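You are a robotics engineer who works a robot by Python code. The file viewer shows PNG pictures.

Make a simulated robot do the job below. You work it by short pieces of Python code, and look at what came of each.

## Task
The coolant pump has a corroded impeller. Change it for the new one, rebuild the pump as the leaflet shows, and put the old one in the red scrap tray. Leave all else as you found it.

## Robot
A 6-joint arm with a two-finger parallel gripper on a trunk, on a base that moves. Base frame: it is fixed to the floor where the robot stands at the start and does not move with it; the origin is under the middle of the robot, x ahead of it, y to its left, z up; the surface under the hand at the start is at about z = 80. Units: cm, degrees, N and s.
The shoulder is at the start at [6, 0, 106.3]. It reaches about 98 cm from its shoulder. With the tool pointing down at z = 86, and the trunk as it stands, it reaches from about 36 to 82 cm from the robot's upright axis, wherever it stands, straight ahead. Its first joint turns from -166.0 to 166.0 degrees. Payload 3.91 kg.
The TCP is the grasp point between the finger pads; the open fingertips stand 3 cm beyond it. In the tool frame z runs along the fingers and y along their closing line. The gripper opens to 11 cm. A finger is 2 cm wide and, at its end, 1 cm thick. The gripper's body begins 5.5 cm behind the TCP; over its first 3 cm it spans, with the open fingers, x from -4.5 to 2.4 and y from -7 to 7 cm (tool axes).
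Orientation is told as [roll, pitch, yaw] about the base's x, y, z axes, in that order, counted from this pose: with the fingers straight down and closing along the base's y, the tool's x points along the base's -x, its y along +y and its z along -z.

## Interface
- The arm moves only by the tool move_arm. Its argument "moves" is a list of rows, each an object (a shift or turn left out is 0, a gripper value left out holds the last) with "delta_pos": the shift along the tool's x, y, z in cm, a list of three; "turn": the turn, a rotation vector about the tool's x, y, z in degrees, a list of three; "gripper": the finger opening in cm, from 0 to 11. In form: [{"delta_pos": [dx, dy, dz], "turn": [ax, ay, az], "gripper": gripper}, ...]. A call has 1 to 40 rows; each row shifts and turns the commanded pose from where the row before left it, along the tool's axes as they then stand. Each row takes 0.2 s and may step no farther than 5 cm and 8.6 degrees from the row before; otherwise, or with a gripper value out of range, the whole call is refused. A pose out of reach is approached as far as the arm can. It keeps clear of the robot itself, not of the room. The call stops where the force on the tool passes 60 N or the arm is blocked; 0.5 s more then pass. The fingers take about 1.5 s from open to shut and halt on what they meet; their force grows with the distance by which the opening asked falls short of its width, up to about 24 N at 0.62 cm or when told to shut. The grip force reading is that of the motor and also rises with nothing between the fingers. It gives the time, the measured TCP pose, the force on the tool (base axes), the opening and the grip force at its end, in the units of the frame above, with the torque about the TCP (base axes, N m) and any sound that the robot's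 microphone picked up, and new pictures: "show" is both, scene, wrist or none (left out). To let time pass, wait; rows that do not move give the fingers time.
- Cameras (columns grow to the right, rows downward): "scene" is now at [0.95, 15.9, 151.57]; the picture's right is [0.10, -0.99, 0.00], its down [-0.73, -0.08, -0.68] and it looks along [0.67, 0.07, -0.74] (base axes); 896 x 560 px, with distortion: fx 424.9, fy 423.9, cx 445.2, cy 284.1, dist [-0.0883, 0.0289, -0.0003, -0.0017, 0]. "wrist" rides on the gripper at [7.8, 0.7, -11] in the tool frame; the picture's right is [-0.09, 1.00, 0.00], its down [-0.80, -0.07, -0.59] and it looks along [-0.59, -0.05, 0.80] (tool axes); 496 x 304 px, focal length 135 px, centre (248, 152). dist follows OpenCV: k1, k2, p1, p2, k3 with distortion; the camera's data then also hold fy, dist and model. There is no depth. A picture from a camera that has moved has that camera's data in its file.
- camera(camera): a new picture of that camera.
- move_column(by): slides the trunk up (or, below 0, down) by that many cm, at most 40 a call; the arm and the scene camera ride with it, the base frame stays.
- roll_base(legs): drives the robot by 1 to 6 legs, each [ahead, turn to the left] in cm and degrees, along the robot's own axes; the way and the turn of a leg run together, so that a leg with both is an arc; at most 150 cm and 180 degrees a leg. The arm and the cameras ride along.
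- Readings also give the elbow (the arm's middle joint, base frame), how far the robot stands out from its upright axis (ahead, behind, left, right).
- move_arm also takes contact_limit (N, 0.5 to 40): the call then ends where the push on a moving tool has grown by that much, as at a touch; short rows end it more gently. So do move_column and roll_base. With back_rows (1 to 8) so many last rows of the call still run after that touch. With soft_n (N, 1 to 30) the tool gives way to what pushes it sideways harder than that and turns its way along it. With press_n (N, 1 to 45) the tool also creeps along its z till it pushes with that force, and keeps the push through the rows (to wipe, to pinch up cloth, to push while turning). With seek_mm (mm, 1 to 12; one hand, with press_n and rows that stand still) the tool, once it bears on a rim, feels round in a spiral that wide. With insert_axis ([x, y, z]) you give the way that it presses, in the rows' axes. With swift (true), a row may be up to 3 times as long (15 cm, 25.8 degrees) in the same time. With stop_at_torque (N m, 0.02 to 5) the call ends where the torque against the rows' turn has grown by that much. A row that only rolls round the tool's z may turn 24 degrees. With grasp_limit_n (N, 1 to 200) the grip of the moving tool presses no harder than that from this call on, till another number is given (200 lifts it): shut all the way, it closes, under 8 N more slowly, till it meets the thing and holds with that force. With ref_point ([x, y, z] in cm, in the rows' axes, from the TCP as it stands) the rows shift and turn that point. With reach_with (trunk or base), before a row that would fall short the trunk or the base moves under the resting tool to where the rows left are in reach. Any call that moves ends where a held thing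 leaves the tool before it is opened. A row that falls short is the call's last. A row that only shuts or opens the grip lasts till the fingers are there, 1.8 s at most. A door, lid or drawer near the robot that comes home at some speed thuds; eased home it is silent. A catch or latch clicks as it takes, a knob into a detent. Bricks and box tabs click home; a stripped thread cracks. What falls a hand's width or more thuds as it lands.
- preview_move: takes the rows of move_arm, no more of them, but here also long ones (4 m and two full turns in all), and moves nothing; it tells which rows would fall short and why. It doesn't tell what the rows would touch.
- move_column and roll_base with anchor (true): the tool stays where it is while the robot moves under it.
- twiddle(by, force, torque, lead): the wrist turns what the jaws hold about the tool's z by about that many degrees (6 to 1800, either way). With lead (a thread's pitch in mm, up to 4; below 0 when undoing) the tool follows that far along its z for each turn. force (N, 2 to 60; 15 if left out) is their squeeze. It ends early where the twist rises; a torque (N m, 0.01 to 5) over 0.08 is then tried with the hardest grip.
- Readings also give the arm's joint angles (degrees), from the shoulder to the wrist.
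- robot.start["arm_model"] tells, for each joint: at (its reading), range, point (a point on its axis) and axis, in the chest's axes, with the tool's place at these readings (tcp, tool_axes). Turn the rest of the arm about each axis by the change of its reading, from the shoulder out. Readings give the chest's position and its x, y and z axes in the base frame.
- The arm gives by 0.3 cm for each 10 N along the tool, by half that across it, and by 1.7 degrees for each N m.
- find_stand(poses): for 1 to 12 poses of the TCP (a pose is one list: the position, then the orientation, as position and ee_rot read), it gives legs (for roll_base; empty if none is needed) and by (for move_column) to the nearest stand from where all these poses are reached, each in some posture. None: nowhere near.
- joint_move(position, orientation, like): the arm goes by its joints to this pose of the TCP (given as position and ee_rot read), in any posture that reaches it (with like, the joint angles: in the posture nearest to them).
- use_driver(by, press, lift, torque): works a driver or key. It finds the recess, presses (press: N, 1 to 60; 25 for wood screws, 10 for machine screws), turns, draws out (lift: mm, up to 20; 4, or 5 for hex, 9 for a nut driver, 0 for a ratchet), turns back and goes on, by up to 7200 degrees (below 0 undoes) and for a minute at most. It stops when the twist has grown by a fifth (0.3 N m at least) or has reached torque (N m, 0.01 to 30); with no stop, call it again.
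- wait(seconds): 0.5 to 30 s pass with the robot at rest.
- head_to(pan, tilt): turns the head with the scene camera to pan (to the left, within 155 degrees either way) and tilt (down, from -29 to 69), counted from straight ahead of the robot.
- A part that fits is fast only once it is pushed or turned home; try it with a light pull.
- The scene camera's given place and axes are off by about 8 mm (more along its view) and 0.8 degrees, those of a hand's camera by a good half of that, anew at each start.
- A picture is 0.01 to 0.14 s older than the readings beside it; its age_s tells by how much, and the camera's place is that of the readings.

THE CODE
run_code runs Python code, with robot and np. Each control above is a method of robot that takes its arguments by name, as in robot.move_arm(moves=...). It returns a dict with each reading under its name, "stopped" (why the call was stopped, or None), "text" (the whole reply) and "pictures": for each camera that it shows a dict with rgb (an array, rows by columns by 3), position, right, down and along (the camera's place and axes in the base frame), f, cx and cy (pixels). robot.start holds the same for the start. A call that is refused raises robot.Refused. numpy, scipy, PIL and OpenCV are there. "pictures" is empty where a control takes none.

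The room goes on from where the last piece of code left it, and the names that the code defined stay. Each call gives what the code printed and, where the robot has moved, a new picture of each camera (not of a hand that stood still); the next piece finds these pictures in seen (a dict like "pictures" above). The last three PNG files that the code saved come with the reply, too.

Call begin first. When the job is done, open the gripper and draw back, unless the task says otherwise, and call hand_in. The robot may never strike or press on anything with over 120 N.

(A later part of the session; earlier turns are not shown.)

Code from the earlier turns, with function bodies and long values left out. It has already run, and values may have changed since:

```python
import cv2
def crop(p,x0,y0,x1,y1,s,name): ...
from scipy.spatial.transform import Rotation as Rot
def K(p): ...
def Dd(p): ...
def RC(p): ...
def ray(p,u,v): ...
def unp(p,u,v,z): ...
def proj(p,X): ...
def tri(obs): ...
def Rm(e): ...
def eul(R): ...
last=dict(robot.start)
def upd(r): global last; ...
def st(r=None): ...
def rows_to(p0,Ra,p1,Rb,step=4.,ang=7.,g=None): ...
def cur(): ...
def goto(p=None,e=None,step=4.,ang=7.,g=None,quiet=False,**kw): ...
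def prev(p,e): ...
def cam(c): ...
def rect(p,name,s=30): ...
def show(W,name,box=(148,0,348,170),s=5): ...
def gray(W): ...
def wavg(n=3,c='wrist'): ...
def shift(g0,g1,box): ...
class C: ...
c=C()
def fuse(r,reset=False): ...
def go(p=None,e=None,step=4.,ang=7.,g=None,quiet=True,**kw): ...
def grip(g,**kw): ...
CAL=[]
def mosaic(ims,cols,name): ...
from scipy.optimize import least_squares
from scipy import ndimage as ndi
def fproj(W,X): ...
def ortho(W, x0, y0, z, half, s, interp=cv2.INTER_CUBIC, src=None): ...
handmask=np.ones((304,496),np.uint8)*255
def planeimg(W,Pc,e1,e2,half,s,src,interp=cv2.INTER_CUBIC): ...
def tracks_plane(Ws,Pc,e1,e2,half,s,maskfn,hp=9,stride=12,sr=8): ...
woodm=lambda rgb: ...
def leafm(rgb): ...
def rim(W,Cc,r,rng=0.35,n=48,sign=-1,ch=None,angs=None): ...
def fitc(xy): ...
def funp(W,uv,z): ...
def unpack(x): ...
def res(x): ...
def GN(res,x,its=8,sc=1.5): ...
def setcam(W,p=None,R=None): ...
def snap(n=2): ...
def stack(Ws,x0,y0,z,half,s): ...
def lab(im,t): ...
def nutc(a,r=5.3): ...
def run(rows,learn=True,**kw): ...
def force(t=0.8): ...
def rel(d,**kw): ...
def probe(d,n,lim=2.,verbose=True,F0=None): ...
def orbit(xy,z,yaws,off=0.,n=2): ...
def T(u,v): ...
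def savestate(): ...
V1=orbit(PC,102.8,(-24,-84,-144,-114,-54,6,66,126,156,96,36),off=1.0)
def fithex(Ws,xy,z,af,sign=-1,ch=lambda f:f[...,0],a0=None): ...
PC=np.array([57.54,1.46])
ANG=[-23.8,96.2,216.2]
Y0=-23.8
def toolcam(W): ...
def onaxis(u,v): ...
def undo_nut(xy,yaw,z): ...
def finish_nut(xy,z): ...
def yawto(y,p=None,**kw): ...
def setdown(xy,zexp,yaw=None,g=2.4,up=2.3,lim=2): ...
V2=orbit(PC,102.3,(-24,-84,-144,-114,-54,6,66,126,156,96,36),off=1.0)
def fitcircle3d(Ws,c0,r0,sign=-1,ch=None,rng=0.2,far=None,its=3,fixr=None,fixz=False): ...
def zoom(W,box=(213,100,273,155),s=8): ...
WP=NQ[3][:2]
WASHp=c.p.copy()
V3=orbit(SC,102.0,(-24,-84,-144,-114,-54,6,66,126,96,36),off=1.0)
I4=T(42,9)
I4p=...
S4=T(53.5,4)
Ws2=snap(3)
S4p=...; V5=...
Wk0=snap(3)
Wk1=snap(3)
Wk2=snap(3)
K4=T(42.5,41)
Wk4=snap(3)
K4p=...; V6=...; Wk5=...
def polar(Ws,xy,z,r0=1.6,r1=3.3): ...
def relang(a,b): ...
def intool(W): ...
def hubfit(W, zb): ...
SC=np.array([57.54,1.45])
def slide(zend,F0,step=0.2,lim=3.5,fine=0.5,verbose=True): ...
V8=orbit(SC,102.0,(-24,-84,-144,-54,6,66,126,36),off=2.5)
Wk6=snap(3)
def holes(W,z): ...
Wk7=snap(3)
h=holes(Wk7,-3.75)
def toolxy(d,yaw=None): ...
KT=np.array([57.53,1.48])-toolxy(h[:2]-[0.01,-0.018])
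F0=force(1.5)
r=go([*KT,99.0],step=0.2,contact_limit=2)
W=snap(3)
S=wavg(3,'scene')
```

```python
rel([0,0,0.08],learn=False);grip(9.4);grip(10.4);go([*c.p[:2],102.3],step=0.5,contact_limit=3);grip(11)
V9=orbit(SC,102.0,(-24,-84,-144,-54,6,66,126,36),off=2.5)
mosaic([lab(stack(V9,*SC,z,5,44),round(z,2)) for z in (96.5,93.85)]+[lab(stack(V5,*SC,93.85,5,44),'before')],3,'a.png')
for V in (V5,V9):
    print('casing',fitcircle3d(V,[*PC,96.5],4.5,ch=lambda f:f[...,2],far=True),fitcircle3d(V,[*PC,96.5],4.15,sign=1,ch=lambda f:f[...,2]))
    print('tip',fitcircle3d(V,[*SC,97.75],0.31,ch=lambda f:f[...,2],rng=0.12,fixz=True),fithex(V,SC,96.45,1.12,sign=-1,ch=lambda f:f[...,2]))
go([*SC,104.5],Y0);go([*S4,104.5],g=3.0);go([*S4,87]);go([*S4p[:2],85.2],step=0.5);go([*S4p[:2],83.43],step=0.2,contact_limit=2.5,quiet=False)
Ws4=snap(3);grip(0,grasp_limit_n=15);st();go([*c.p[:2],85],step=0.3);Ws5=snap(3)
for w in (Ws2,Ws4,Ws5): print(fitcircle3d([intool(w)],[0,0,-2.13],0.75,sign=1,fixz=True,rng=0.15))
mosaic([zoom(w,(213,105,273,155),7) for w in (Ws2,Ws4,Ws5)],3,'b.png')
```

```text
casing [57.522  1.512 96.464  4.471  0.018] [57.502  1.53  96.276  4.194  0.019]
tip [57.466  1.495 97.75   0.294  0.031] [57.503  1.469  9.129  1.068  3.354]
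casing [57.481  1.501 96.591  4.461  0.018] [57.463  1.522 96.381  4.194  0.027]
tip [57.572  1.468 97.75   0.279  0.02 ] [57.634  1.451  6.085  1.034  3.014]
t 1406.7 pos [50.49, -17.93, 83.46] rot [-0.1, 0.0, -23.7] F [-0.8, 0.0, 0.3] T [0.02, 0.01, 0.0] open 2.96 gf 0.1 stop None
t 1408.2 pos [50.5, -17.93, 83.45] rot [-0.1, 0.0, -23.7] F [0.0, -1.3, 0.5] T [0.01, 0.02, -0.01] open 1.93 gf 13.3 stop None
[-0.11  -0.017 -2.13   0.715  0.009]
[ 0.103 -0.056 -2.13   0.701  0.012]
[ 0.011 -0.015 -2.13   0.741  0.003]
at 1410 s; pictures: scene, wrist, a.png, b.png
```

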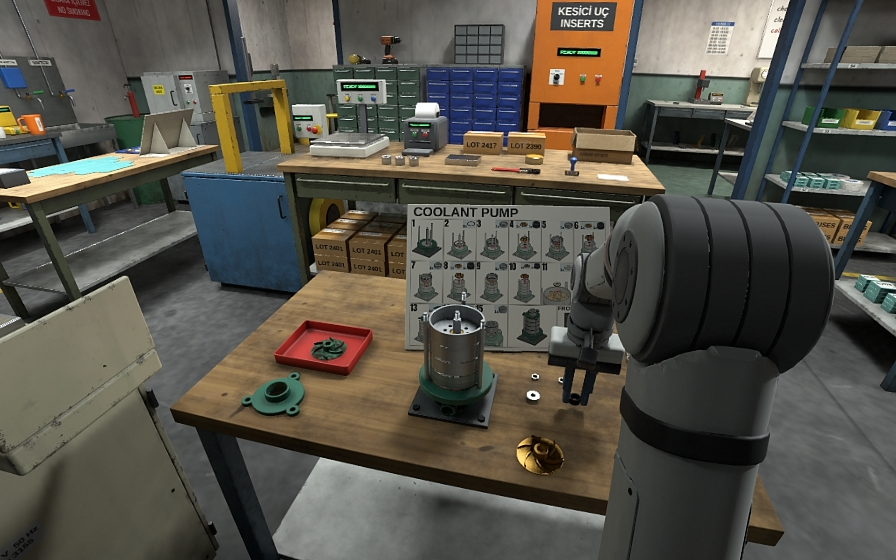

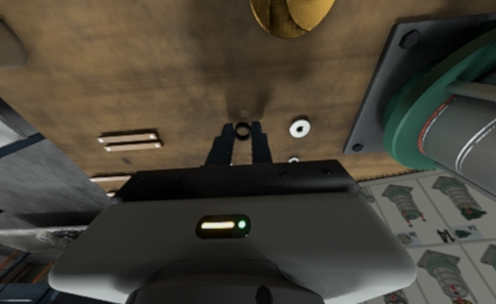

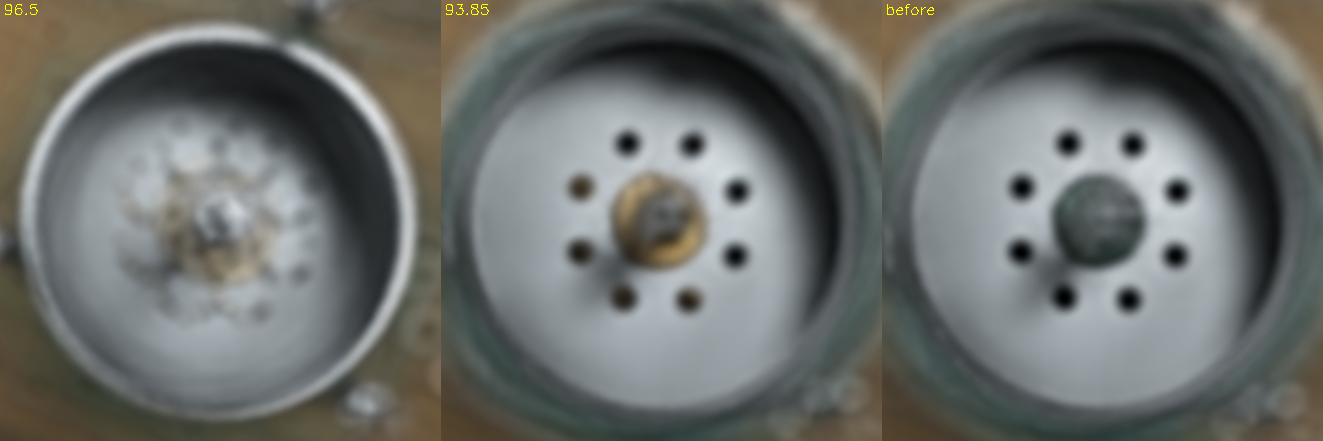

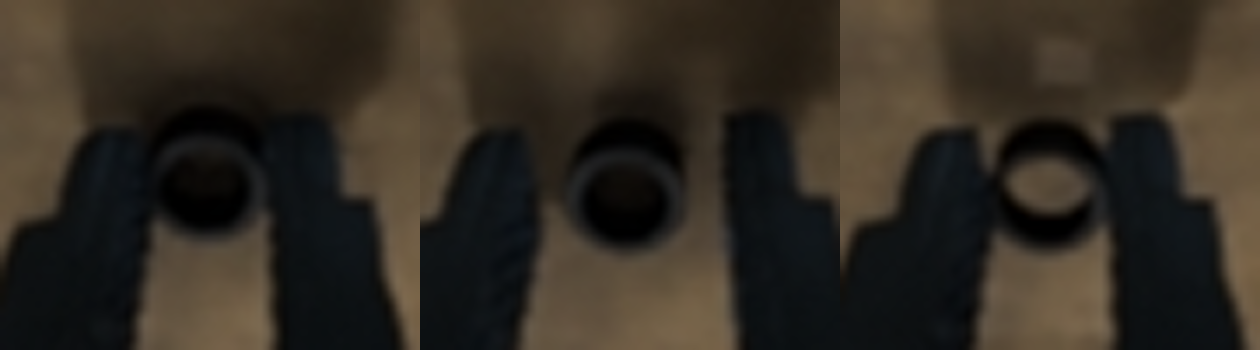

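```python
RS=6;RH=45;RP=np.array([62,0,80.]);E1=np.array([1.,0,0]);E2=np.array([0,1.,0])
def hpo(W):
    g=planeimg(W,RP,E1,E2,RH,RS,np.log(W['flt'].mean(2)+10))
    mk=planeimg(W,RP,E1,E2,RH,RS,handmask,cv2.INTER_NEAREST)>0
    mk=ndi.binary_erosion(mk&woodm(planeimg(W,RP,E1,E2,RH,RS,W['rgb']).astype(float)),iterations=4)
    f=mk.astype(np.float32)
    return ((cv2.GaussianBlur(g*f,(0,0),1.3)/(1e-4+cv2.GaussianBlur(f,(0,0),1.3))-cv2.GaussianBlur(g*f,(0,0),5)/(1e-4+cv2.GaussianBlur(f,(0,0),5)))*f).astype(np.float32),mk
Os=[hpo(W) for W in CAL];Mk=np.array([m for o,m in Os]);REFO=(np.sum([o for o,m in Os],0)/np.maximum(Mk.sum(0),1)).astype(np.float32);REFM=Mk.sum(0)>=2
def localize(W,hp=11,sr=4,stride=9,verbose=False):
    setcam(W);O,M=hpo(W);M=M&REFM;n=RH*RS;X=[];UV=[];Wt=[]
    for i in range(hp+sr,2*n-hp-sr,stride):
        for j in range(hp+sr,2*n-hp-sr,stride):
            if not M[i-hp:i+hp+1,j-hp:j+hp+1].all(): continue
            m=cv2.matchTemplate(REFO[i-hp-sr:i+hp+sr+1,j-hp-sr:j+hp+sr+1],O[i-hp:i+hp+1,j-hp:j+hp+1],cv2.TM_CCOEFF_NORMED)
            a,b=np.unravel_index(m.argmax(),m.shape)
            if m[a,b]<0.8 or a in(0,2*sr) or b in(0,2*sr): continue
            H=np.array([[m[a+1,b]+m[a-1,b]-2*m[a,b],(m[a+1,b+1]+m[a-1,b-1]-m[a+1,b-1]-m[a-1,b+1])/4],[0,m[a,b+1]+m[a,b-1]-2*m[a,b]]]);H[1,0]=H[0,1]
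            if np.linalg.eigvalsh(-H)[0]<=1e-3: continue
            d=-np.linalg.solve(H,[(m[a+1,b]-m[a-1,b])/2,(m[a,b+1]-m[a,b-1])/2])
            if abs(d).max()>1: continue
            x0=RP+np.array([j-n,i-n,0])/RS;X.append(x0[:2]+np.array([b-sr+d[1],a-sr+d[0]])/RS);UV.append(fproj(W,x0));Wt.append(np.linalg.cholesky(-H[::-1,::-1]/(1.02-m[a,b])).T)
    if len(X)<12: print('few matches',len(X));return W['cp'],W['cR']
    X=np.array(X);UV=np.array(UV);Wt=np.array(Wt);V=dict(W)
    def pose(q): return W['cp']+q[:3],Rot.from_rotvec(q[3:],degrees=True).as_matrix()@W['cR']
    def f(q):
        setcam(V,*pose(q));e=funp(V,UV,79.98)[:,:2]-X
        return np.r_[np.einsum('nij,nj->ni',Wt,e).ravel()/0.04,q[:3]/0.15,q[3:]/0.25]
    s_=least_squares(f,np.zeros(6),loss='soft_l1');p,R=pose(s_.x);setcam(W,p,R)
    if verbose: print('  fix n',len(X),'d',s_.x,'sd',np.sqrt(np.diag(np.linalg.inv(s_.jac.T@s_.jac)))[:3],'res',np.median(abs(s_.fun)).round(2))
    return p,R
for nm,V in (('V5',V5),('V9',V9),('V6',V6)):
    for W in V: localize(W,verbose=(nm=='V9'))
    z=93.6 if nm=='V6' else 96.5
    print(nm,'casing',fitcircle3d(V,[*PC,z],4.5,ch=lambda f:f[...,2],far=True),fitcircle3d(V,[*PC,z],4.15,sign=1,ch=lambda f:f[...,2]))
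    print('tip',fitcircle3d(V,[*SC,97.75],0.31,ch=lambda f:f[...,2],rng=0.12,fixz=True),fithex(V,SC,96.45,1.12,sign=-1,ch=lambda f:f[...,2]))
for W in V1+V2+V3: localize(W)
Q=np.array([fithex(V1,nutc(a,5.2),97.8,1.33) for a in ANG]);print(Q,Q[:,:2].mean(0))
print(fithex(V2,SC,97.35,1.33,a0=6),fitcircle3d(V2,[*PC,96.7],1.2,ch=lambda f:f[...,2]),fitcircle3d(V3,[*SC,97.75],0.31,ch=lambda f:f[...,2],rng=0.12))
```

```text
V5 casing [57.539  1.552 96.443  4.472  0.015] [57.519  1.566 96.257  4.194  0.015]
tip [57.489  1.528 97.75   0.3    0.027] [57.535  1.518 11.56   1.1    3.295]
  fix n 313 d [-0.15   0.08  -0.103 -0.039 -0.161  0.127] sd [0.005 0.008 0.003] res 0.49
  fix n 31 d [-0.088  0.044 -0.119  0.241  0.25  -0.006] sd [0.049 0.032 0.013] res 0.33
  fix n 68 d [-0.074 -0.004 -0.061  0.286  0.009 -0.226] sd [0.036 0.017 0.008] res 0.28
  fix n 200 d [-0.076  0.069 -0.083  0.12  -0.105 -0.242] sd [0.007 0.01  0.004] res 0.34
  fix n 190 d [-0.133  0.074 -0.132  0.104 -0.231 -0.162] sd [0.017 0.011 0.004] res 0.49
  fix n 36 d [-0.08   0.037 -0.023  0.009 -0.064 -0.032] sd [0.054 0.035 0.012] res 0.28
  fix n 148 d [-0.066  0.01  -0.105  0.194  0.034 -0.114] sd [0.01  0.01  0.007] res 0.3
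  fix n 57 d [-0.027  0.14  -0.117  0.123  0.109 -0.138] sd [0.048 0.027 0.009] res 0.39
V9 casing [57.409  1.576 96.41   4.486  0.02 ] [57.39   1.589 96.243  4.198  0.016]
tip [57.492  1.525 97.75   0.318  0.024] [57.554  1.53   7.908  1.087  3.074]
V6 casing [57.555  1.558 93.653  4.484  0.013] [57.54   1.567 93.423  4.178  0.018]
tip [57.512  1.504 97.75   0.325  0.016] [57.555  1.485  5.455  1.149  7.094]
[[62.286 -0.584  6.324  1.335  9.745]
 [56.965  6.658  5.821  1.331  8.009]
 [53.385 -1.578  6.458  1.326  7.628]] [57.546  1.499]
[57.572  1.509  6.623  1.431  2.453] [57.542  1.494 96.43   1.187  0.026] [57.51   1.506 97.581  0.294  0.019]
at 1410 s; pictures: none, as the robot has not moved
```

```python
def fix(gain=1.0,n=2,verbose=True):
    W=snap(n);p,R=localize(W,verbose=verbose)
    c.p=c.p+gain*(p-c.p);c.R=Rot.from_rotvec(0.5*gain*Rot.from_matrix(R@c.R.T).as_rotvec()).as_matrix()@c.R;c.n=15
    return W
go([*c.p[:2],83.8],step=0.3);L=probe([0,0,-0.08],10,1.0);S4p=c.p.copy();grip(2.3);grip(3.0);go([*c.p[:2],86],step=0.6);Ws6=fix()
go([*c.p[:2],104.5]);SC=np.array([57.53,1.50]);PC=np.array([57.545,1.50]);NP=[nutc(a,5.2) for a in ANG]
KC=np.array([57.40,1.58]);go([*KC,104.5],Y0,g=10.2);go([*KC,102.3]);fix();go([*KC,100],step=0.7);fix(0.7);go([*KC,97.6],step=0.25,contact_limit=2.5,quiet=False)
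W=fix(0.5);print(W['ap'])
def holesw(W,z,c0,a0=Y0):
    g=W['flt'].mean(2).astype(np.float32);out=[]
    for k in (1,2,3,5,6,7):
        a=np.radians(45*k+a0);p0=c0+np.array([1.91*np.cos(a),1.91*np.sin(a)])
        im=ortho(W,*p0,z,0.5,40,src=g);w=np.clip((im.max()+im.min())/2-im,0,None);n=im.shape[0]//2
        i,j=ndi.center_of_mass(w);out.append([p0[0]-(i-n)/40,p0[1]-(j-n)/40])
    return np.mean(out,0)
print('now',holesw(W,93.85,KC));localize(Wk0);print('orig',holesw(Wk0,93.85,SC))
print([holesw(w,93.85,SC) for w in (V5[0],V9[0],V5[3],V9[3],V5[4],V9[4])])
```

```text
[ 50.563 -17.923  83.709] [ 0.22 -0.26  0.43] [50.7, -17.96, 83.73] 1.93
[ 50.563 -17.923  83.629] [ 0.37 -0.19  0.16] [50.64, -17.87, 83.42] 1.93
[ 50.563 -17.923  83.549] [ 0.08 -0.21  0.04] [50.64, -17.87, 83.43] 1.93
[ 50.563 -17.923  83.469] [0.54 0.01 0.15] [50.62, -17.85, 83.28] 1.93
[ 50.563 -17.923  83.389] [ 0.2  -0.25  0.07] [50.62, -17.85, 83.28] 1.93
[ 50.563 -17.923  83.309] [0.26 0.05 3.13] [50.62, -17.86, 83.27] 1.93
  fix n 63 d [ 0.018 -0.103 -0.603 -0.051  1.325 -0.116] sd [0.028 0.027 0.057] res 1.1
  (resync) [-0.36  0.06  0.55]
  fix n 328 d [ 0.011  0.024 -0.045  0.163 -0.045 -0.094] sd [0.006 0.008 0.004] res 0.73
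  fix n 309 d [ 0.002  0.05  -0.059  0.087 -0.002 -0.051] sd [0.006 0.008 0.004] res 0.89
t 1430.3 pos [57.37, 1.53, 97.69] rot [0.4, -0.5, -23.7] F [-0.1, -0.2, 0.8] T [0.01, 0.0, 0.0] open 10.14 gf 0.0 stop None
  fix n 285 d [-0.008 -0.046  0.011  0.095  0.037 -0.039] sd [0.005 0.009 0.004] res 0.91
[57.39   1.531 97.617]
now [57.406  1.522]
orig [57.535  1.542]
[array([57.528,  1.549]), array([57.383,  1.558]), array([57.537,  1.548]), array([57.393,  1.551]), array([57.467,  1.515]), array([57.347,  1.519])]
at 1431 s; pictures: scene, wrist
```

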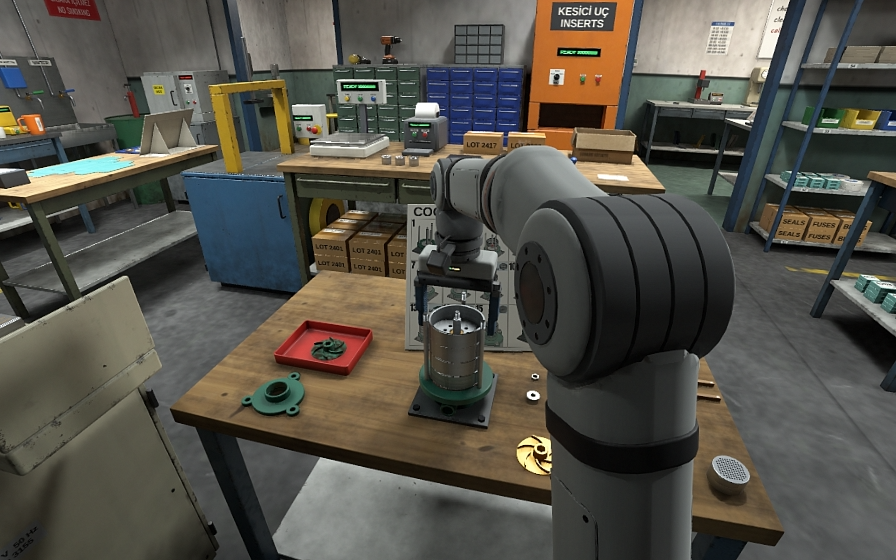

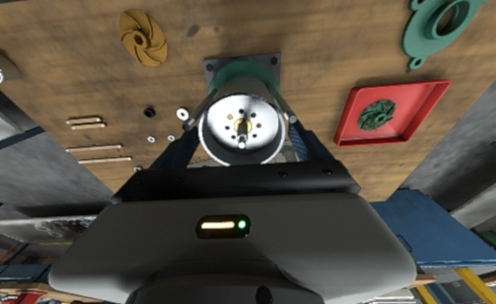

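```python
print(eul(c.R),eul(W['aR']))
for i in range(3):
    go([*KC,99.5],Y0,step=0.5);st();go([57.40,1.53,97.6],Y0,step=0.5);st();W=fix(0.5);print(W['ap'],eul(W['aR']),holesw(W,93.85,KC))
```

```text
[  0.473  -0.417 -23.768] [  0.527  -0.363 -23.797]
t 1431.8 pos [57.4, 1.68, 99.4] rot [-0.2, -0.2, -23.7] F [-0.2, -0.2, 0.5] T [0.0, -0.03, 0.04] open 10.14 gf 0.0 stop None
t 1433.0 pos [57.4, 1.5, 97.61] rot [-0.2, -0.1, -23.7] F [-0.3, 0.1, 0.0] T [0.02, 0.01, -0.01] open 10.14 gf 0.0 stop None
  fix n 289 d [ 0.011 -0.003 -0.002 -0.027  0.035 -0.004] sd [0.005 0.008 0.004] res 0.8
[57.411  1.525 97.599] [ -0.052   0.014 -23.797] [57.422  1.525]
t 1434.6 pos [57.32, 1.54, 99.48] rot [-0.2, -0.2, -23.7] F [-0.3, -0.7, 0.3] T [0.02, 0.0, -0.04] open 10.14 gf 0.0 stop None
t 1435.8 pos [57.39, 1.57, 97.57] rot [-0.2, -0.1, -23.7] F [-0.4, 0.1, -0.1] T [-0.01, -0.04, 0.03] open 10.14 gf 0.1 stop None
  fix n 289 d [ 0.037  0.019 -0.007 -0.028  0.042 -0.004] sd [0.005 0.008 0.005] res 0.87
[57.437  1.552 97.591] [ -0.056   0.02  -23.797] [57.416  1.532]
t 1437.5 pos [57.32, 1.56, 99.56] rot [-0.2, -0.1, -23.7] F [0.3, -0.2, 0.0] T [0.03, 0.01, -0.02] open 10.14 gf 0.0 stop None
t 1438.6 pos [57.43, 1.59, 97.65] rot [-0.2, -0.1, -23.7] F [-0.2, 0.7, 0.4] T [-0.01, 0.01, 0.0] open 10.14 gf 0.1 stop None
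  fix n 292 d [ 0.05   0.052  0.024 -0.047  0.026 -0.002] sd [0.005 0.008 0.004] res 0.8
[57.452  1.586 97.627] [ -0.067  -0.002 -23.795] [57.4    1.522]
at 1439 s; pictures: scene, wrist
```

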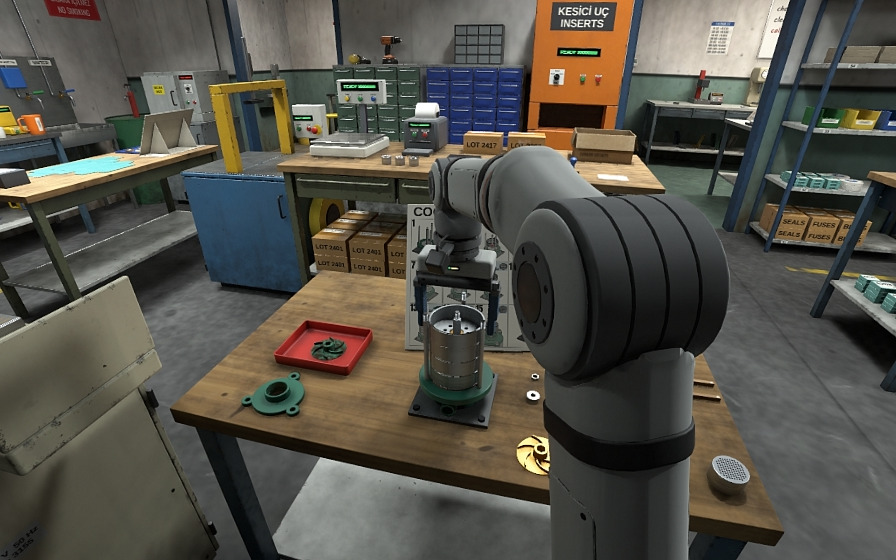

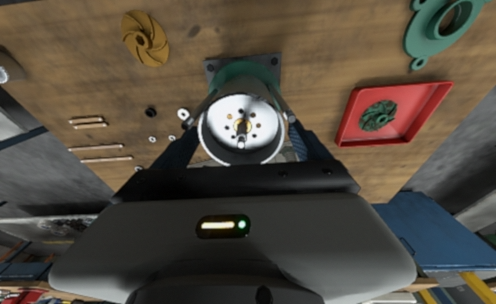

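```python
grip(0,grasp_limit_n=200);rel([0,0,0.45],step=0.15,learn=False);F0=force(1.5);print(F0)
tgt=np.array([57.54,1.53])
def casing_err():
    W=snap(2);p,R=localize(W);z=93.85+max(0,p[2]-97.6);h=holesw(W,z,tgt);print(' ap',p,'holes',h);return tgt-h
for i in range(4):
    e=casing_err()
    if np.linalg.norm(e)<0.03: break
    rel([*e,0],learn=False)
L=probe([0,0,-0.1],8,3.2,F0=F0);e=casing_err();print(e)
```

```text
[ 0.12  0.16 -3.13]
 ap [57.475  1.552 97.906] holes [57.442  1.563]
 ap [57.514  1.547 97.982] holes [57.48   1.562]
 ap [57.618  1.444 97.959] holes [57.579  1.45 ]
 ap [57.572  1.555 97.941] holes [57.539  1.568]
[57.546  1.537 97.965] [-0.33 -0.11  0.48] [57.77, 1.53, 97.95] 8.97
[57.546  1.537 97.865] [0.08 0.02 0.35] [57.56, 1.55, 97.84] 8.97
[57.546  1.537 97.765] [ 0.06 -0.45  0.19] [57.56, 1.44, 97.76] 8.97
[57.546  1.537 97.665] [-0.53 -0.26  2.34] [57.56, 1.51, 97.66] 8.97
[57.546  1.537 97.565] [-0.12  0.91  3.64] [57.63, 1.49, 97.69] 8.97
 ap [57.568  1.492 97.614] holes [57.544  1.5  ]
[-0.004  0.03 ]
at 1453 s; pictures: scene, wrist
```

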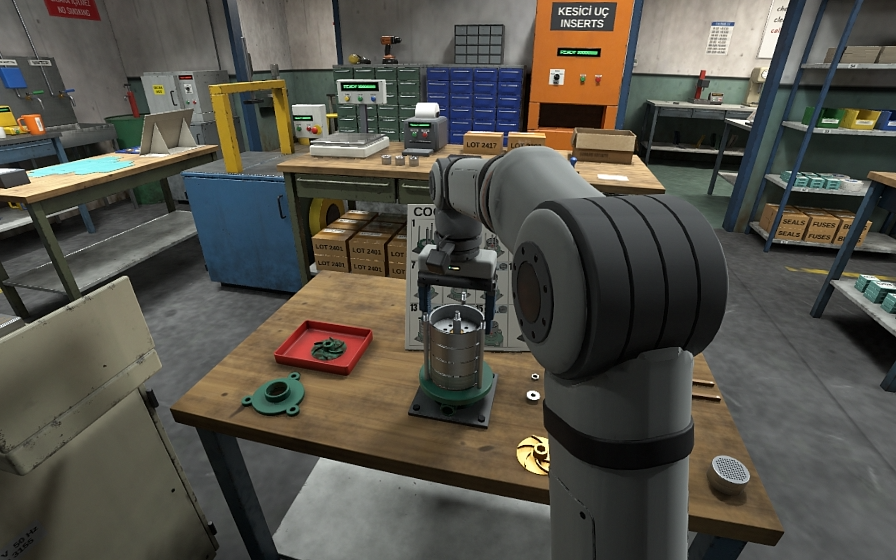

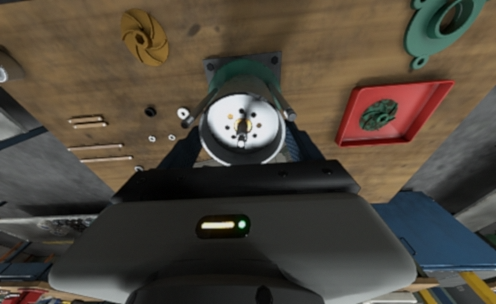

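```python
grip(9.4);grip(10.4);casing_err();go([*c.p[:2],102.3],step=0.5,contact_limit=3);casing_err2=fix(0.6);print(holesw(casing_err2,93.85,SC))
go([*SC,104.5],Y0);go([*S4,104.5],g=3.0);go([*S4,96]);Wt=fix(0.7);go([*S4,87],Y0);go([*S4p[:2],85.2],step=0.5)
W=snap(3);q=fitcircle3d([W],[*S4p[:2],81.3],0.72,sign=1,fixz=True,rng=0.2);print(q,S4p)
go([*q[:2],83.43],step=0.2,contact_limit=2.5,quiet=False)
Ws4=snap(3);grip(0,grasp_limit_n=15);st();Ws5=snap(3)
for w in (Ws4,Ws5): print(fitcircle3d([intool(w)],[0,0,-2.13],0.72,sign=1,fixz=True,rng=0.15))
mosaic([zoom(w,(213,105,273,155),7) for w in (W,Ws4,Ws5)],3,'b.png')
```

```text
ap [57.5    1.525 97.56 ] holes [57.555  1.506]
  fix n 318 d [ 0.011  0.012 -0.037 -0.073 -0.016 -0.04 ] sd [0.006 0.008 0.004] res 0.63
[57.521  1.517]
  fix n 91 d [-0.059  0.101 -0.028 -0.069 -0.054 -0.028] sd [0.02  0.021 0.014] res 0.76
[ 50.546 -17.856  81.3     0.694   0.008] [ 50.563 -17.923  83.309]
t 1467.0 pos [50.54, -17.88, 83.37] rot [0.0, -0.1, -23.7] F [0.6, -0.4, 0.0] T [0.0, 0.0, 0.0] open 2.99 gf 0.0 stop None
t 1468.5 pos [50.55, -17.88, 83.37] rot [-0.1, 0.0, -23.7] F [0.0, 0.1, 1.2] T [0.02, 0.02, 0.0] open 1.89 gf 13.7 stop None
[-0.022 -0.024 -2.13   0.696  0.009]
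[-0.031 -0.015 -2.13   0.707  0.007]
at 1469 s; pictures: scene, wrist, b.png
```

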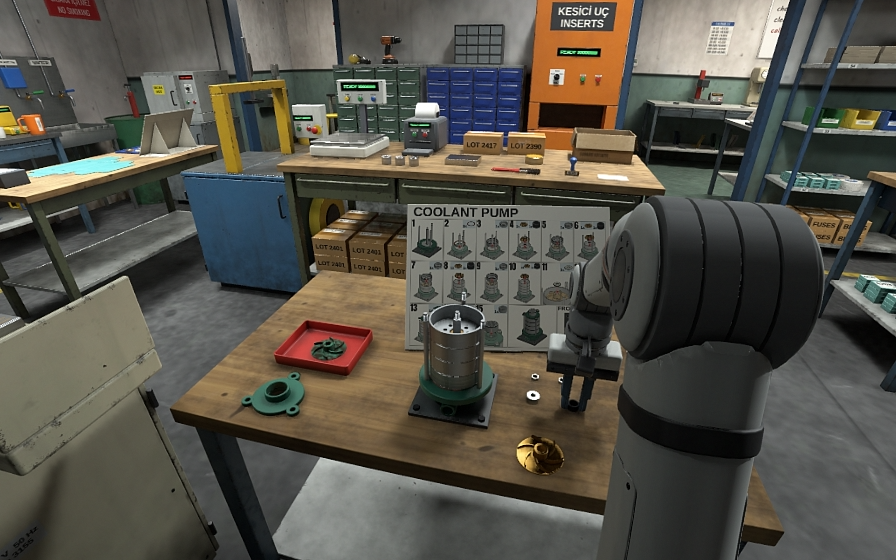

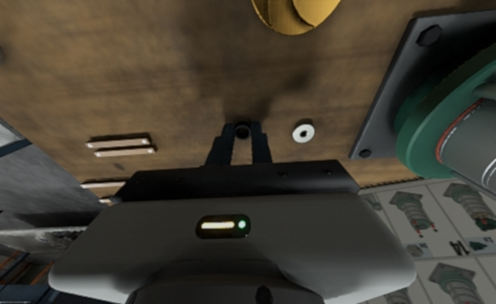

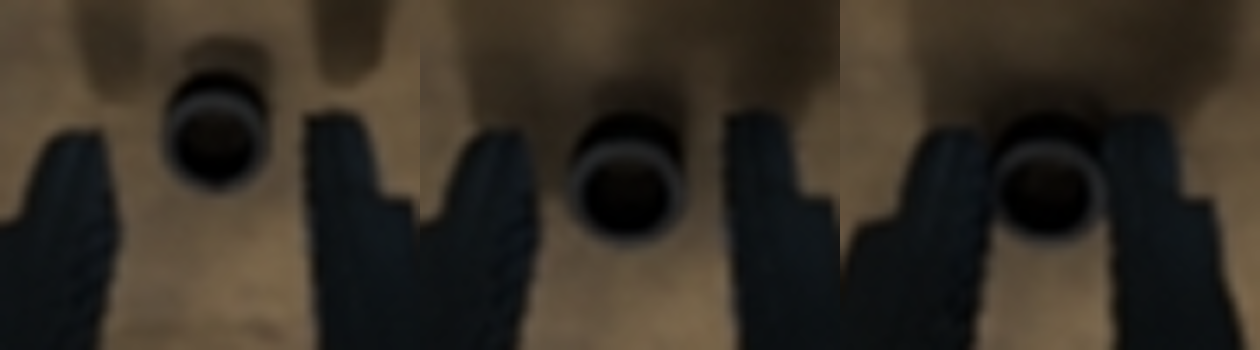

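```python
def aim(xy,z,tol=0.035,n=4,yaw=None):
    # come down on the point from above, so that the dead band acts alike each time
    yaw=Y0 if yaw is None else yaw
    for i in range(n):
        go([*xy,z+0.8],yaw,learn=False);go([*xy,z],yaw,step=0.25,learn=False);W=fix(0.7,verbose=False);e=W['ap']-[*xy,z];print(' aim',e,eul(W['aR']))
        if np.linalg.norm(e[:2])<tol: break
    go([*xy,z],yaw,learn=False);return W
go([*c.p[:2],86],step=0.4);go([*c.p[:2],104.5]);xy=SC-toolxy([-0.03,0]);go([*xy,104.5],Y0);aim(xy,101.9);F0=force(1.5)
r=go([*xy,100.3],step=0.15,contact_limit=2,learn=False)
if not r['stopped']: F=slide(96.7,F0,step=0.15,lim=2.5,fine=0.7)
W=snap(3);show(W,'a.png',(198,90,288,165),9)
```

```text
aim [-0.06   0.03  -0.005] [  0.067  -0.014 -23.749]
 aim [ 0.061 -0.051  0.009] [  0.068  -0.034 -23.753]
 aim [-0.013 -0.011  0.012] [  0.071   0.004 -23.75 ]
[ 57.557   1.488 100.15 ] [ 0.24 -0.03  0.11] [57.69, 1.49, 100.24]
[ 57.557   1.488 100.   ] [-0.17 -0.38 -0.12] [57.59, 1.42, 100.06]
[57.557  1.488 99.85 ] [0.39 0.17 0.38] [57.62, 1.38, 99.79]
[57.557  1.488 99.7  ] [-0.2  -0.5   0.08] [57.64, 1.51, 99.71]
[57.557  1.488 99.55 ] [-0.27 -0.19  0.66] [57.51, 1.37, 99.58]
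[57.557  1.488 99.4  ] [-0.38  0.1   0.34] [57.53, 1.48, 99.44]
[57.557  1.488 99.25 ] [ 0.12  0.26 -0.28] [57.41, 1.49, 99.31]
[57.557  1.488 99.1  ] [-0.33  0.04  0.07] [57.58, 1.43, 99.14]
[57.557  1.488 98.95 ] [-0.65  0.23 -0.29] [57.57, 1.41, 98.81]
[57.557  1.488 98.8  ] [-0.18 -0.23 -0.06] [57.62, 1.52, 98.77]
[57.557  1.488 98.65 ] [-0.29  0.13  0.3 ] [57.52, 1.54, 98.64]
[57.557  1.488 98.5  ] [-0.46 -0.43  0.09] [57.51, 1.52, 98.54]
[57.557  1.488 98.35 ] [-0.5  -0.17  0.09] [57.59, 1.48, 98.48]
[57.557  1.488 98.2  ] [-0.61 -0.16  0.23] [57.6, 1.54, 98.2]
[57.557  1.488 98.05 ] [-0.46 -0.36  0.  ] [57.64, 1.43, 98.04]
[57.557  1.488 97.9  ] [-0.4  -0.35  0.02] [57.57, 1.6, 97.76]
[57.557  1.488 97.75 ] [-0.22 -0.35  0.31] [57.57, 1.43, 97.68]
[57.557  1.488 97.6  ] [-0.37 -0.45 -0.22] [57.61, 1.46, 97.63]
[57.557  1.488 97.45 ] [-0.3   0.03  0.41] [57.59, 1.47, 97.42]
[57.557  1.488 97.37 ] [-0.65 -0.25  0.22] [57.68, 1.58, 97.37]
[57.557  1.488 97.29 ] [-0.45 -0.18  0.21] [57.68, 1.58, 97.37]
[57.557  1.488 97.21 ] [-0.57 -0.28  0.18] [57.54, 1.5, 97.22]
[57.557  1.488 97.13 ] [-0.23 -0.29  0.15] [57.54, 1.5, 97.22]
[57.557  1.488 97.05 ] [-0.66 -0.13  0.21] [57.54, 1.4, 97.13]
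[57.557  1.488 96.97 ] [-0.09 -0.13  2.7 ] [57.54, 1.4, 97.12]
at 1513 s; pictures: scene, wrist, a.png
```

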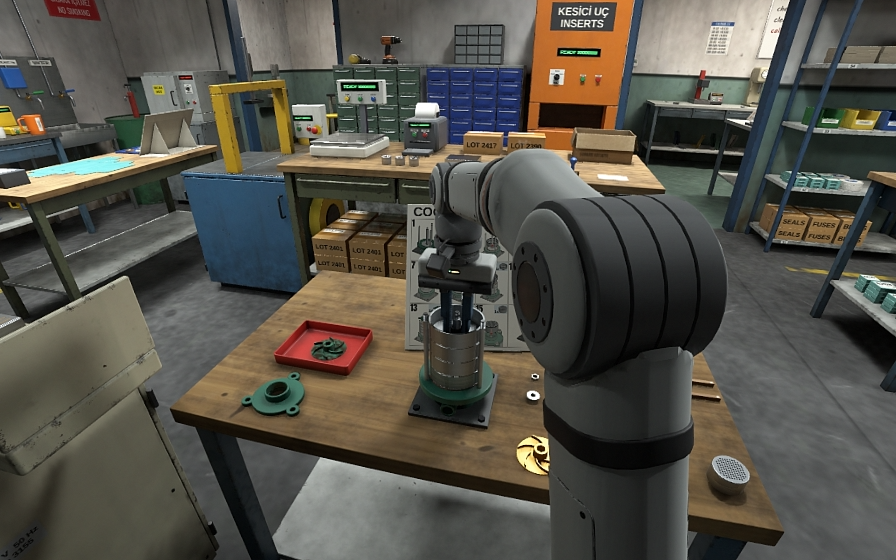

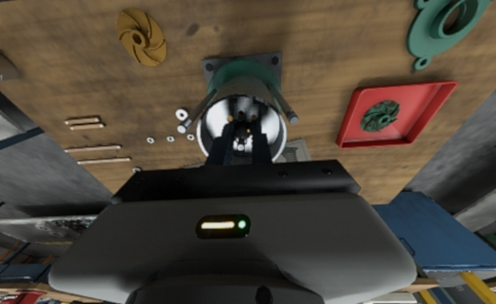

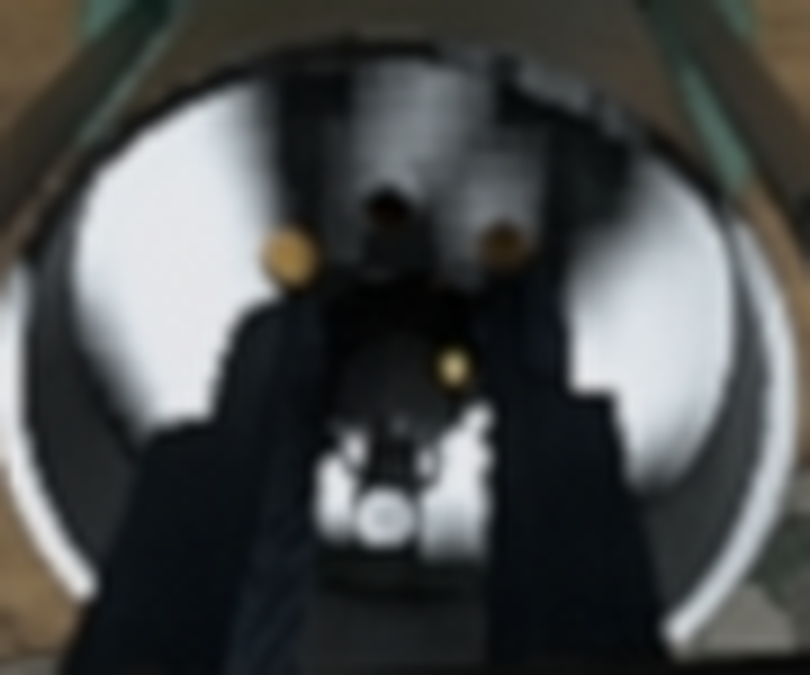

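```python
rel([0,0,0.05],learn=False);grip(2.3);grip(3.0);go([*c.p[:2],101.9],step=0.5,contact_limit=3);Wsp4=fix(0.5)
go([*c.p[:2],104.5]);go([*I4,104.5],Y0+5);go([*I4,87]);go([*I4,85.2],step=0.5)
W=snap(3);q=fithex([W],I4,81.62,1.15,sign=1);print(q,I4p,fitcircle3d([W],[*I4,80.28],3.6,ch=lambda f:f[...,0]-f[...,2],fixz=True))
go([*(q[:2]-toolxy([0.02,-0.015])),84.6],step=0.3);go([*c.p[:2],84.02],step=0.15,contact_limit=2.5,quiet=False)
grip(0,grasp_limit_n=200);st();Wj0=snap(3);go([*c.p[:2],86],step=0.4);print(force());Wj1=snap(3)
h=hubfit(Wj1,-4.02);print(hubfit(Wj0,-4.02),h)
mosaic([zoom(w,(198,85,288,165),5) for w in (Wsp4,Wj0,Wj1)],3,'a.png')
```

```text
fix n 347 d [-0.     0.078 -0.076  0.023 -0.006  0.032] sd [0.006 0.008 0.004] res 0.66
[42.028 -8.589  7.972  1.08  13.34 ] [42.062 -8.715 83.78 ] [42.031 -8.621 80.28   3.588  0.014]
t 1524.9 pos [42.02, -8.62, 84.11] rot [0.1, 0.0, -18.8] F [1.5, -0.6, 0.7] T [0.0, -0.01, -0.01] open 3.03 gf 0.0 stop None
t 1525.7 pos [42.04, -8.62, 84.07] rot [0.1, 0.0, -18.8] F [0.8, -0.1, 0.3] T [0.0, 0.0, 0.04] open 2.13 gf 23.6 stop None
[ 0.03  0.06 -1.13]
[ 0.031 -0.012 29.798  1.09  13.326] [ 0.032 -0.015 29.779  1.103 12.807]
at 1529 s; pictures: scene, wrist, a.png
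```

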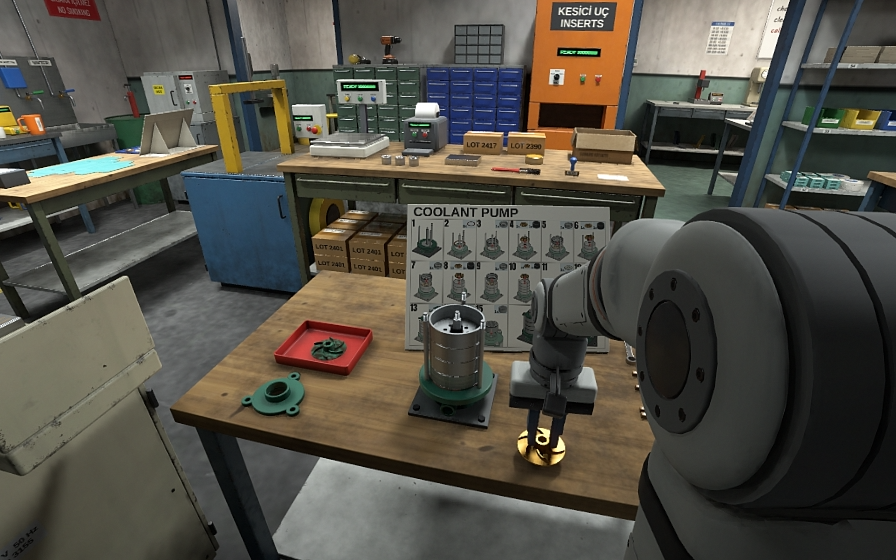

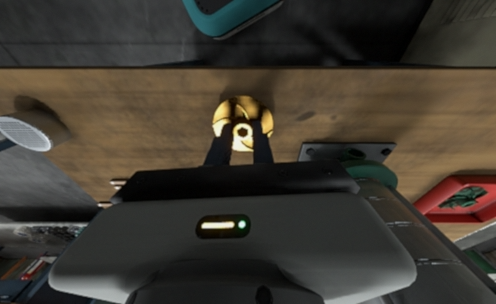

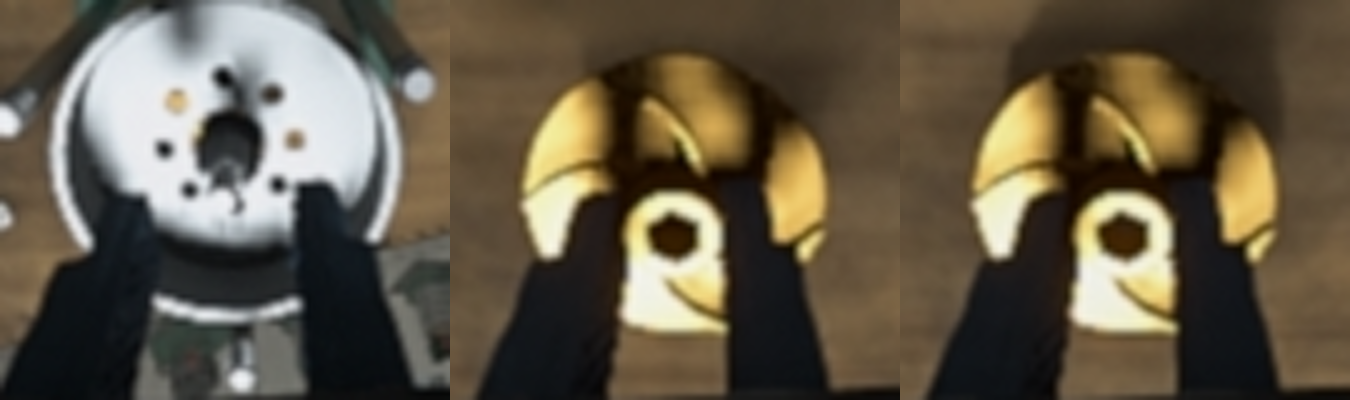

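```python
go([*c.p[:2],105]);xy=SC-toolxy([0.02,0]);go([*xy,105],Y0);aim(xy,102.6);F0=force(1.5)
r=go([*xy,100.9],step=0.15,contact_limit=2,learn=False)
if not r['stopped']: F=slide(98.5,F0,step=0.12,lim=3.0,fine=0.6)
W=snap(3);show(W,'a.png',(198,90,288,165),9)
```

```text
aim [ 0.004  0.011 -0.064] [  0.298   0.117 -23.768]
[ 57.512   1.508 100.78 ] [0.17 0.1  0.25] [57.56, 1.46, 100.9]
[ 57.512   1.508 100.66 ] [ 0.26 -0.07 -0.19] [57.49, 1.52, 100.72]
[ 57.512   1.508 100.54 ] [ 0.04 -0.06  0.12] [57.58, 1.48, 100.59]
[ 57.512   1.508 100.42 ] [-0.13 -0.11 -0.25] [57.6, 1.52, 100.44]
[ 57.512   1.508 100.3  ] [ 0.19  0.12 -0.18] [57.41, 1.52, 100.38]
[ 57.512   1.508 100.18 ] [-0.1   0.09  0.  ] [57.49, 1.41, 100.19]
[ 57.512   1.508 100.06 ] [-0.47  0.16  0.3 ] [57.58, 1.45, 100.24]
[57.512  1.508 99.94 ] [-0.36 -0.14  0.04] [57.61, 1.36, 100.01]
[57.512  1.508 99.82 ] [-0.36 -0.18  0.45] [57.56, 1.43, 99.88]
[57.512  1.508 99.7  ] [-0.72 -0.18  0.54] [57.62, 1.44, 99.76]
[57.507  1.508 99.58 ] [-0.4  -0.12  0.  ] [57.55, 1.45, 99.66]
[57.507  1.508 99.46 ] [-0.67 -0.04  0.03] [57.54, 1.4, 99.59]
[57.507  1.508 99.34 ] [-0.68  0.03  0.24] [57.48, 1.48, 99.43]
[57.507  1.508 99.22 ] [-0.88 -0.09  0.15] [57.54, 1.58, 99.29]
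[57.501  1.508 99.14 ] [-0.66 -0.32  0.22] [57.46, 1.58, 99.16]
[57.501  1.508 99.06 ] [-0.12  0.1   0.14] [57.49, 1.45, 99.15]
[57.501  1.508 98.98 ] [-0.55 -0.22  0.29] [57.5, 1.51, 99.07]
[57.501  1.508 98.9  ] [-0.15 -0.12 -0.02] [57.6, 1.47, 98.91]
[57.501  1.508 98.82 ] [-0.43 -0.02  0.48] [57.59, 1.48, 98.96]
[57.501  1.508 98.74 ] [-0.45 -0.16  0.8 ] [57.59, 1.48, 98.93]
[57.501  1.508 98.66 ] [-0.11 -0.16  1.87] [57.59, 1.48, 98.93]
[57.501  1.508 98.58 ] [-0.19 -0.38  3.6 ] [57.58, 1.49, 98.93]
at 1564 s; pictures: scene, wrist, a.png
```

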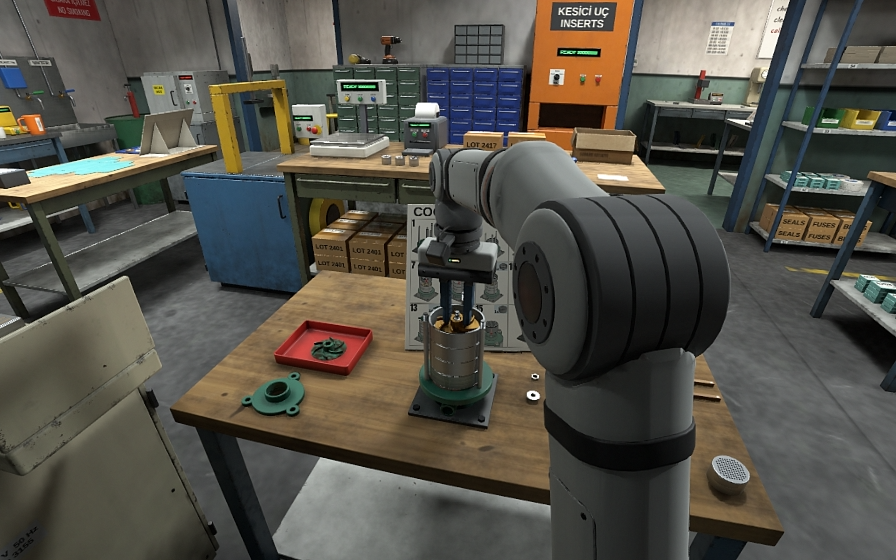

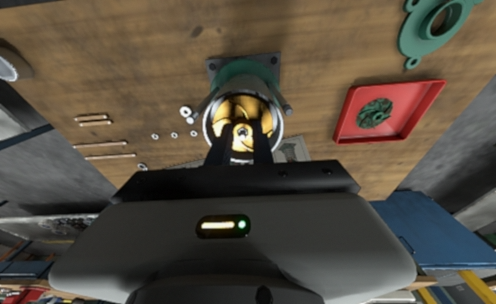

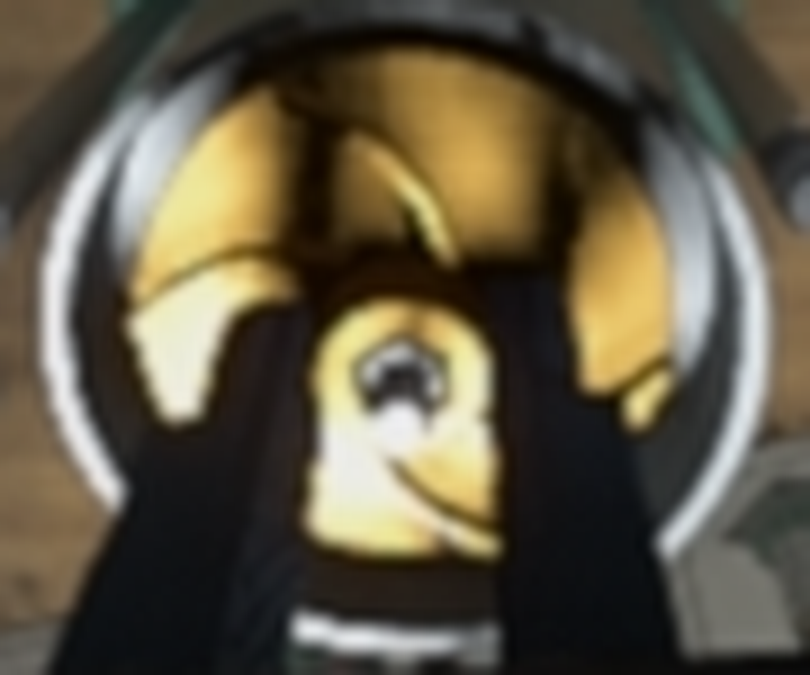

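```python
cv2.circle(handmask,(243,122),42,0,-1)
rel([0,0,0.15],learn=False);grip(2.4);grip(3.0);go([*c.p[:2],102],step=0.5,contact_limit=3);Wd=fix(1.0);go([*SC,104.5],Y0)
go([*WP,104.5],Y0,g=3.4);go([*WP,87]);go([*WP,85.0],step=0.5)
W=snap(3);q=fitcircle3d([W],[*WP,80.85],1.2,fixz=True);print(q,WASHp,fitcircle3d([W],[*WP,80.85],0.42,sign=1,fixz=True))
go([*(q[:2]-toolxy([0.0,-0.015])),84.2],step=0.3);go([*c.p[:2],83.5],step=0.15,contact_limit=2.5,quiet=False)
Wa0=snap(3);grip(0,grasp_limit_n=15);st();Wa1=snap(3);go([*c.p[:2],85.5],step=0.3);Wa2=snap(3)
for w in (Wa0,Wa1,Wa2): print(fitcircle3d([intool(w)],[0,0,-2.65],1.2,fixz=True),fitcircle3d([intool(w)],[0,0,-2.65],0.42,sign=1,fixz=True))
mosaic([zoom(w,(213,100,273,155),7) for w in (Wa0,Wa1,Wa2)],3,'b.png')
```

```text
fix n 381 d [-0.046  0.025  0.029 -0.105  0.11   0.019] sd [0.006 0.007 0.003] res 0.61
[ 54.107 -11.802  80.85    1.21    0.011] [ 54.262 -11.905  83.598] [ 54.116 -11.795  80.85    0.396   0.006]
t 1575.1 pos [54.27, -11.84, 83.54] rot [0.0, 0.1, -23.6] F [0.8, 0.7, -0.1] T [0.0, 0.02, 0.0] open 3.4 gf 0.1 stop None
t 1576.6 pos [54.23, -11.89, 83.49] rot [0.0, 0.0, -23.6] F [0.5, 0.1, 1.1] T [0.0, -0.01, -0.04] open 2.33 gf 13.4 stop None
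[-0.07  -0.047 -2.65   1.211  0.011] [-0.067 -0.057 -2.65   0.403  0.009]
[ 0.013  0.009 -2.65   1.206  0.01 ] [ 0.025 -0.013 -2.65   0.406  0.012]
[ 0.023  0.009 -2.65   1.197  0.013] [ 0.035 -0.002 -2.65   0.428  0.016]
at 1579 s; pictures: scene, wrist, b.png
```

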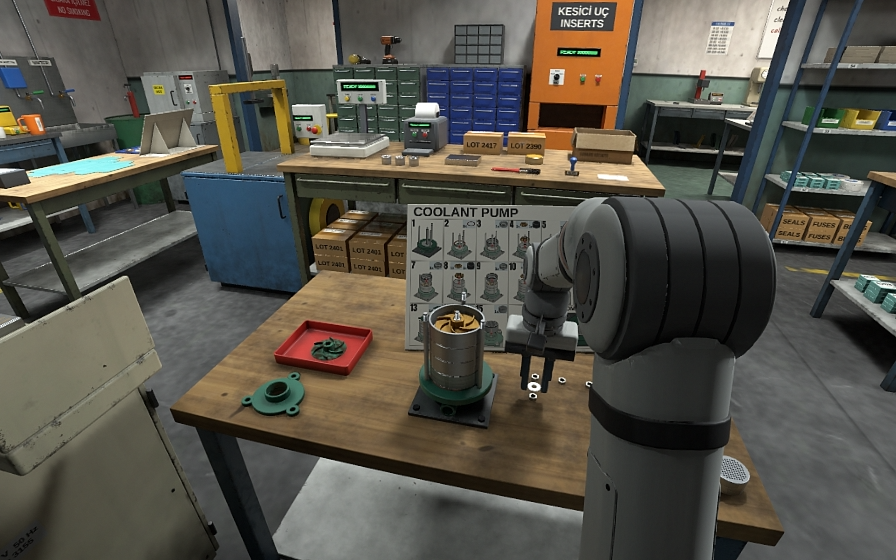

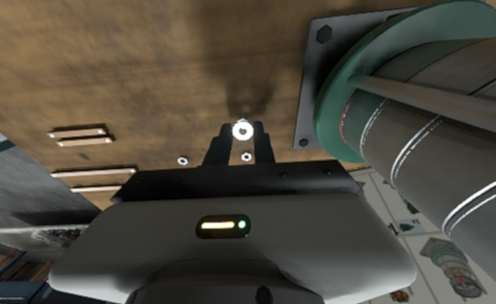

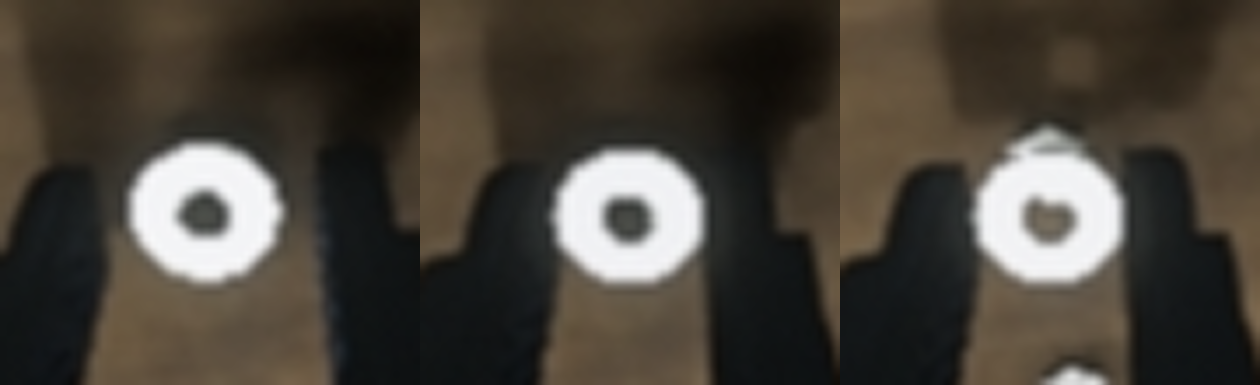

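```python
go([*c.p[:2],104.5]);xy=SC-toolxy([0.02,0]);go([*xy,104.5],Y0);aim(xy,101.2);F0=force(1.5)
F=slide(99.0,F0,step=0.12,lim=1.5,fine=0.6)
W=snap(3);show(W,'a.png',(198,90,288,165),9)
S=wavg(3,'scene');crop(S,420,280,500,350,10,'c.png')
```

```text
aim [ 0.006 -0.013 -0.018] [  0.056   0.11  -23.756]
[ 57.512   1.508 101.08 ] [ 0.29 -0.41 -0.15] [57.73, 1.55, 101.17]
[ 57.512   1.508 100.96 ] [ 0.02  0.08 -0.29] [57.62, 1.51, 101.04]
[ 57.512   1.508 100.84 ] [ 0.09  0.01 -0.17] [57.51, 1.52, 101.0]
[ 57.512   1.508 100.72 ] [-0.08 -0.01 -0.31] [57.65, 1.48, 100.84]
[ 57.512   1.508 100.6  ] [ 0.17 -0.02 -0.18] [57.61, 1.42, 100.62]
[ 57.512   1.508 100.48 ] [-0.07 -0.37 -0.57] [57.62, 1.43, 100.54]
[ 57.512   1.508 100.36 ] [ 0.09  0.   -0.04] [57.49, 1.5, 100.4]
[ 57.512   1.508 100.24 ] [-1.29 -0.34 -0.08] [57.61, 1.52, 100.27]
[ 57.503   1.508 100.12 ] [-0.76 -0.52 -0.38] [57.67, 1.52, 100.15]
[ 57.498   1.508 100.   ] [-0.29 -0.23 -0.55] [57.57, 1.41, 100.05]
[57.498  1.508 99.88 ] [-0.24 -0.06 -0.13] [57.48, 1.41, 100.01]
[57.498  1.508 99.76 ] [-0.45  0.06 -0.09] [57.62, 1.54, 99.88]
[57.498  1.508 99.64 ] [-0.53 -0.1  -0.12] [57.57, 1.55, 99.69]
[57.498  1.508 99.56 ] [-0.53 -0.09 -0.14] [57.56, 1.55, 99.67]
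[57.498  1.508 99.48 ] [-0.28 -0.26 -0.02] [57.53, 1.55, 99.57]
[57.498  1.508 99.4  ] [-0.19  0.18  0.11] [57.52, 1.55, 99.57]
[57.498  1.508 99.32 ] [-0.36  0.21 -0.12] [57.63, 1.38, 99.4]
[57.498  1.508 99.24 ] [-0.07  0.14 -0.54] [57.69, 1.42, 99.4]
[57.498  1.508 99.16 ] [-0.28 -0.24  0.03] [57.68, 1.41, 99.39]
[57.498  1.508 99.08 ] [-0.04 -0.32  2.64] [57.68, 1.41, 99.38]
at 1608 s; pictures: scene, wrist, a.png, c.png
```

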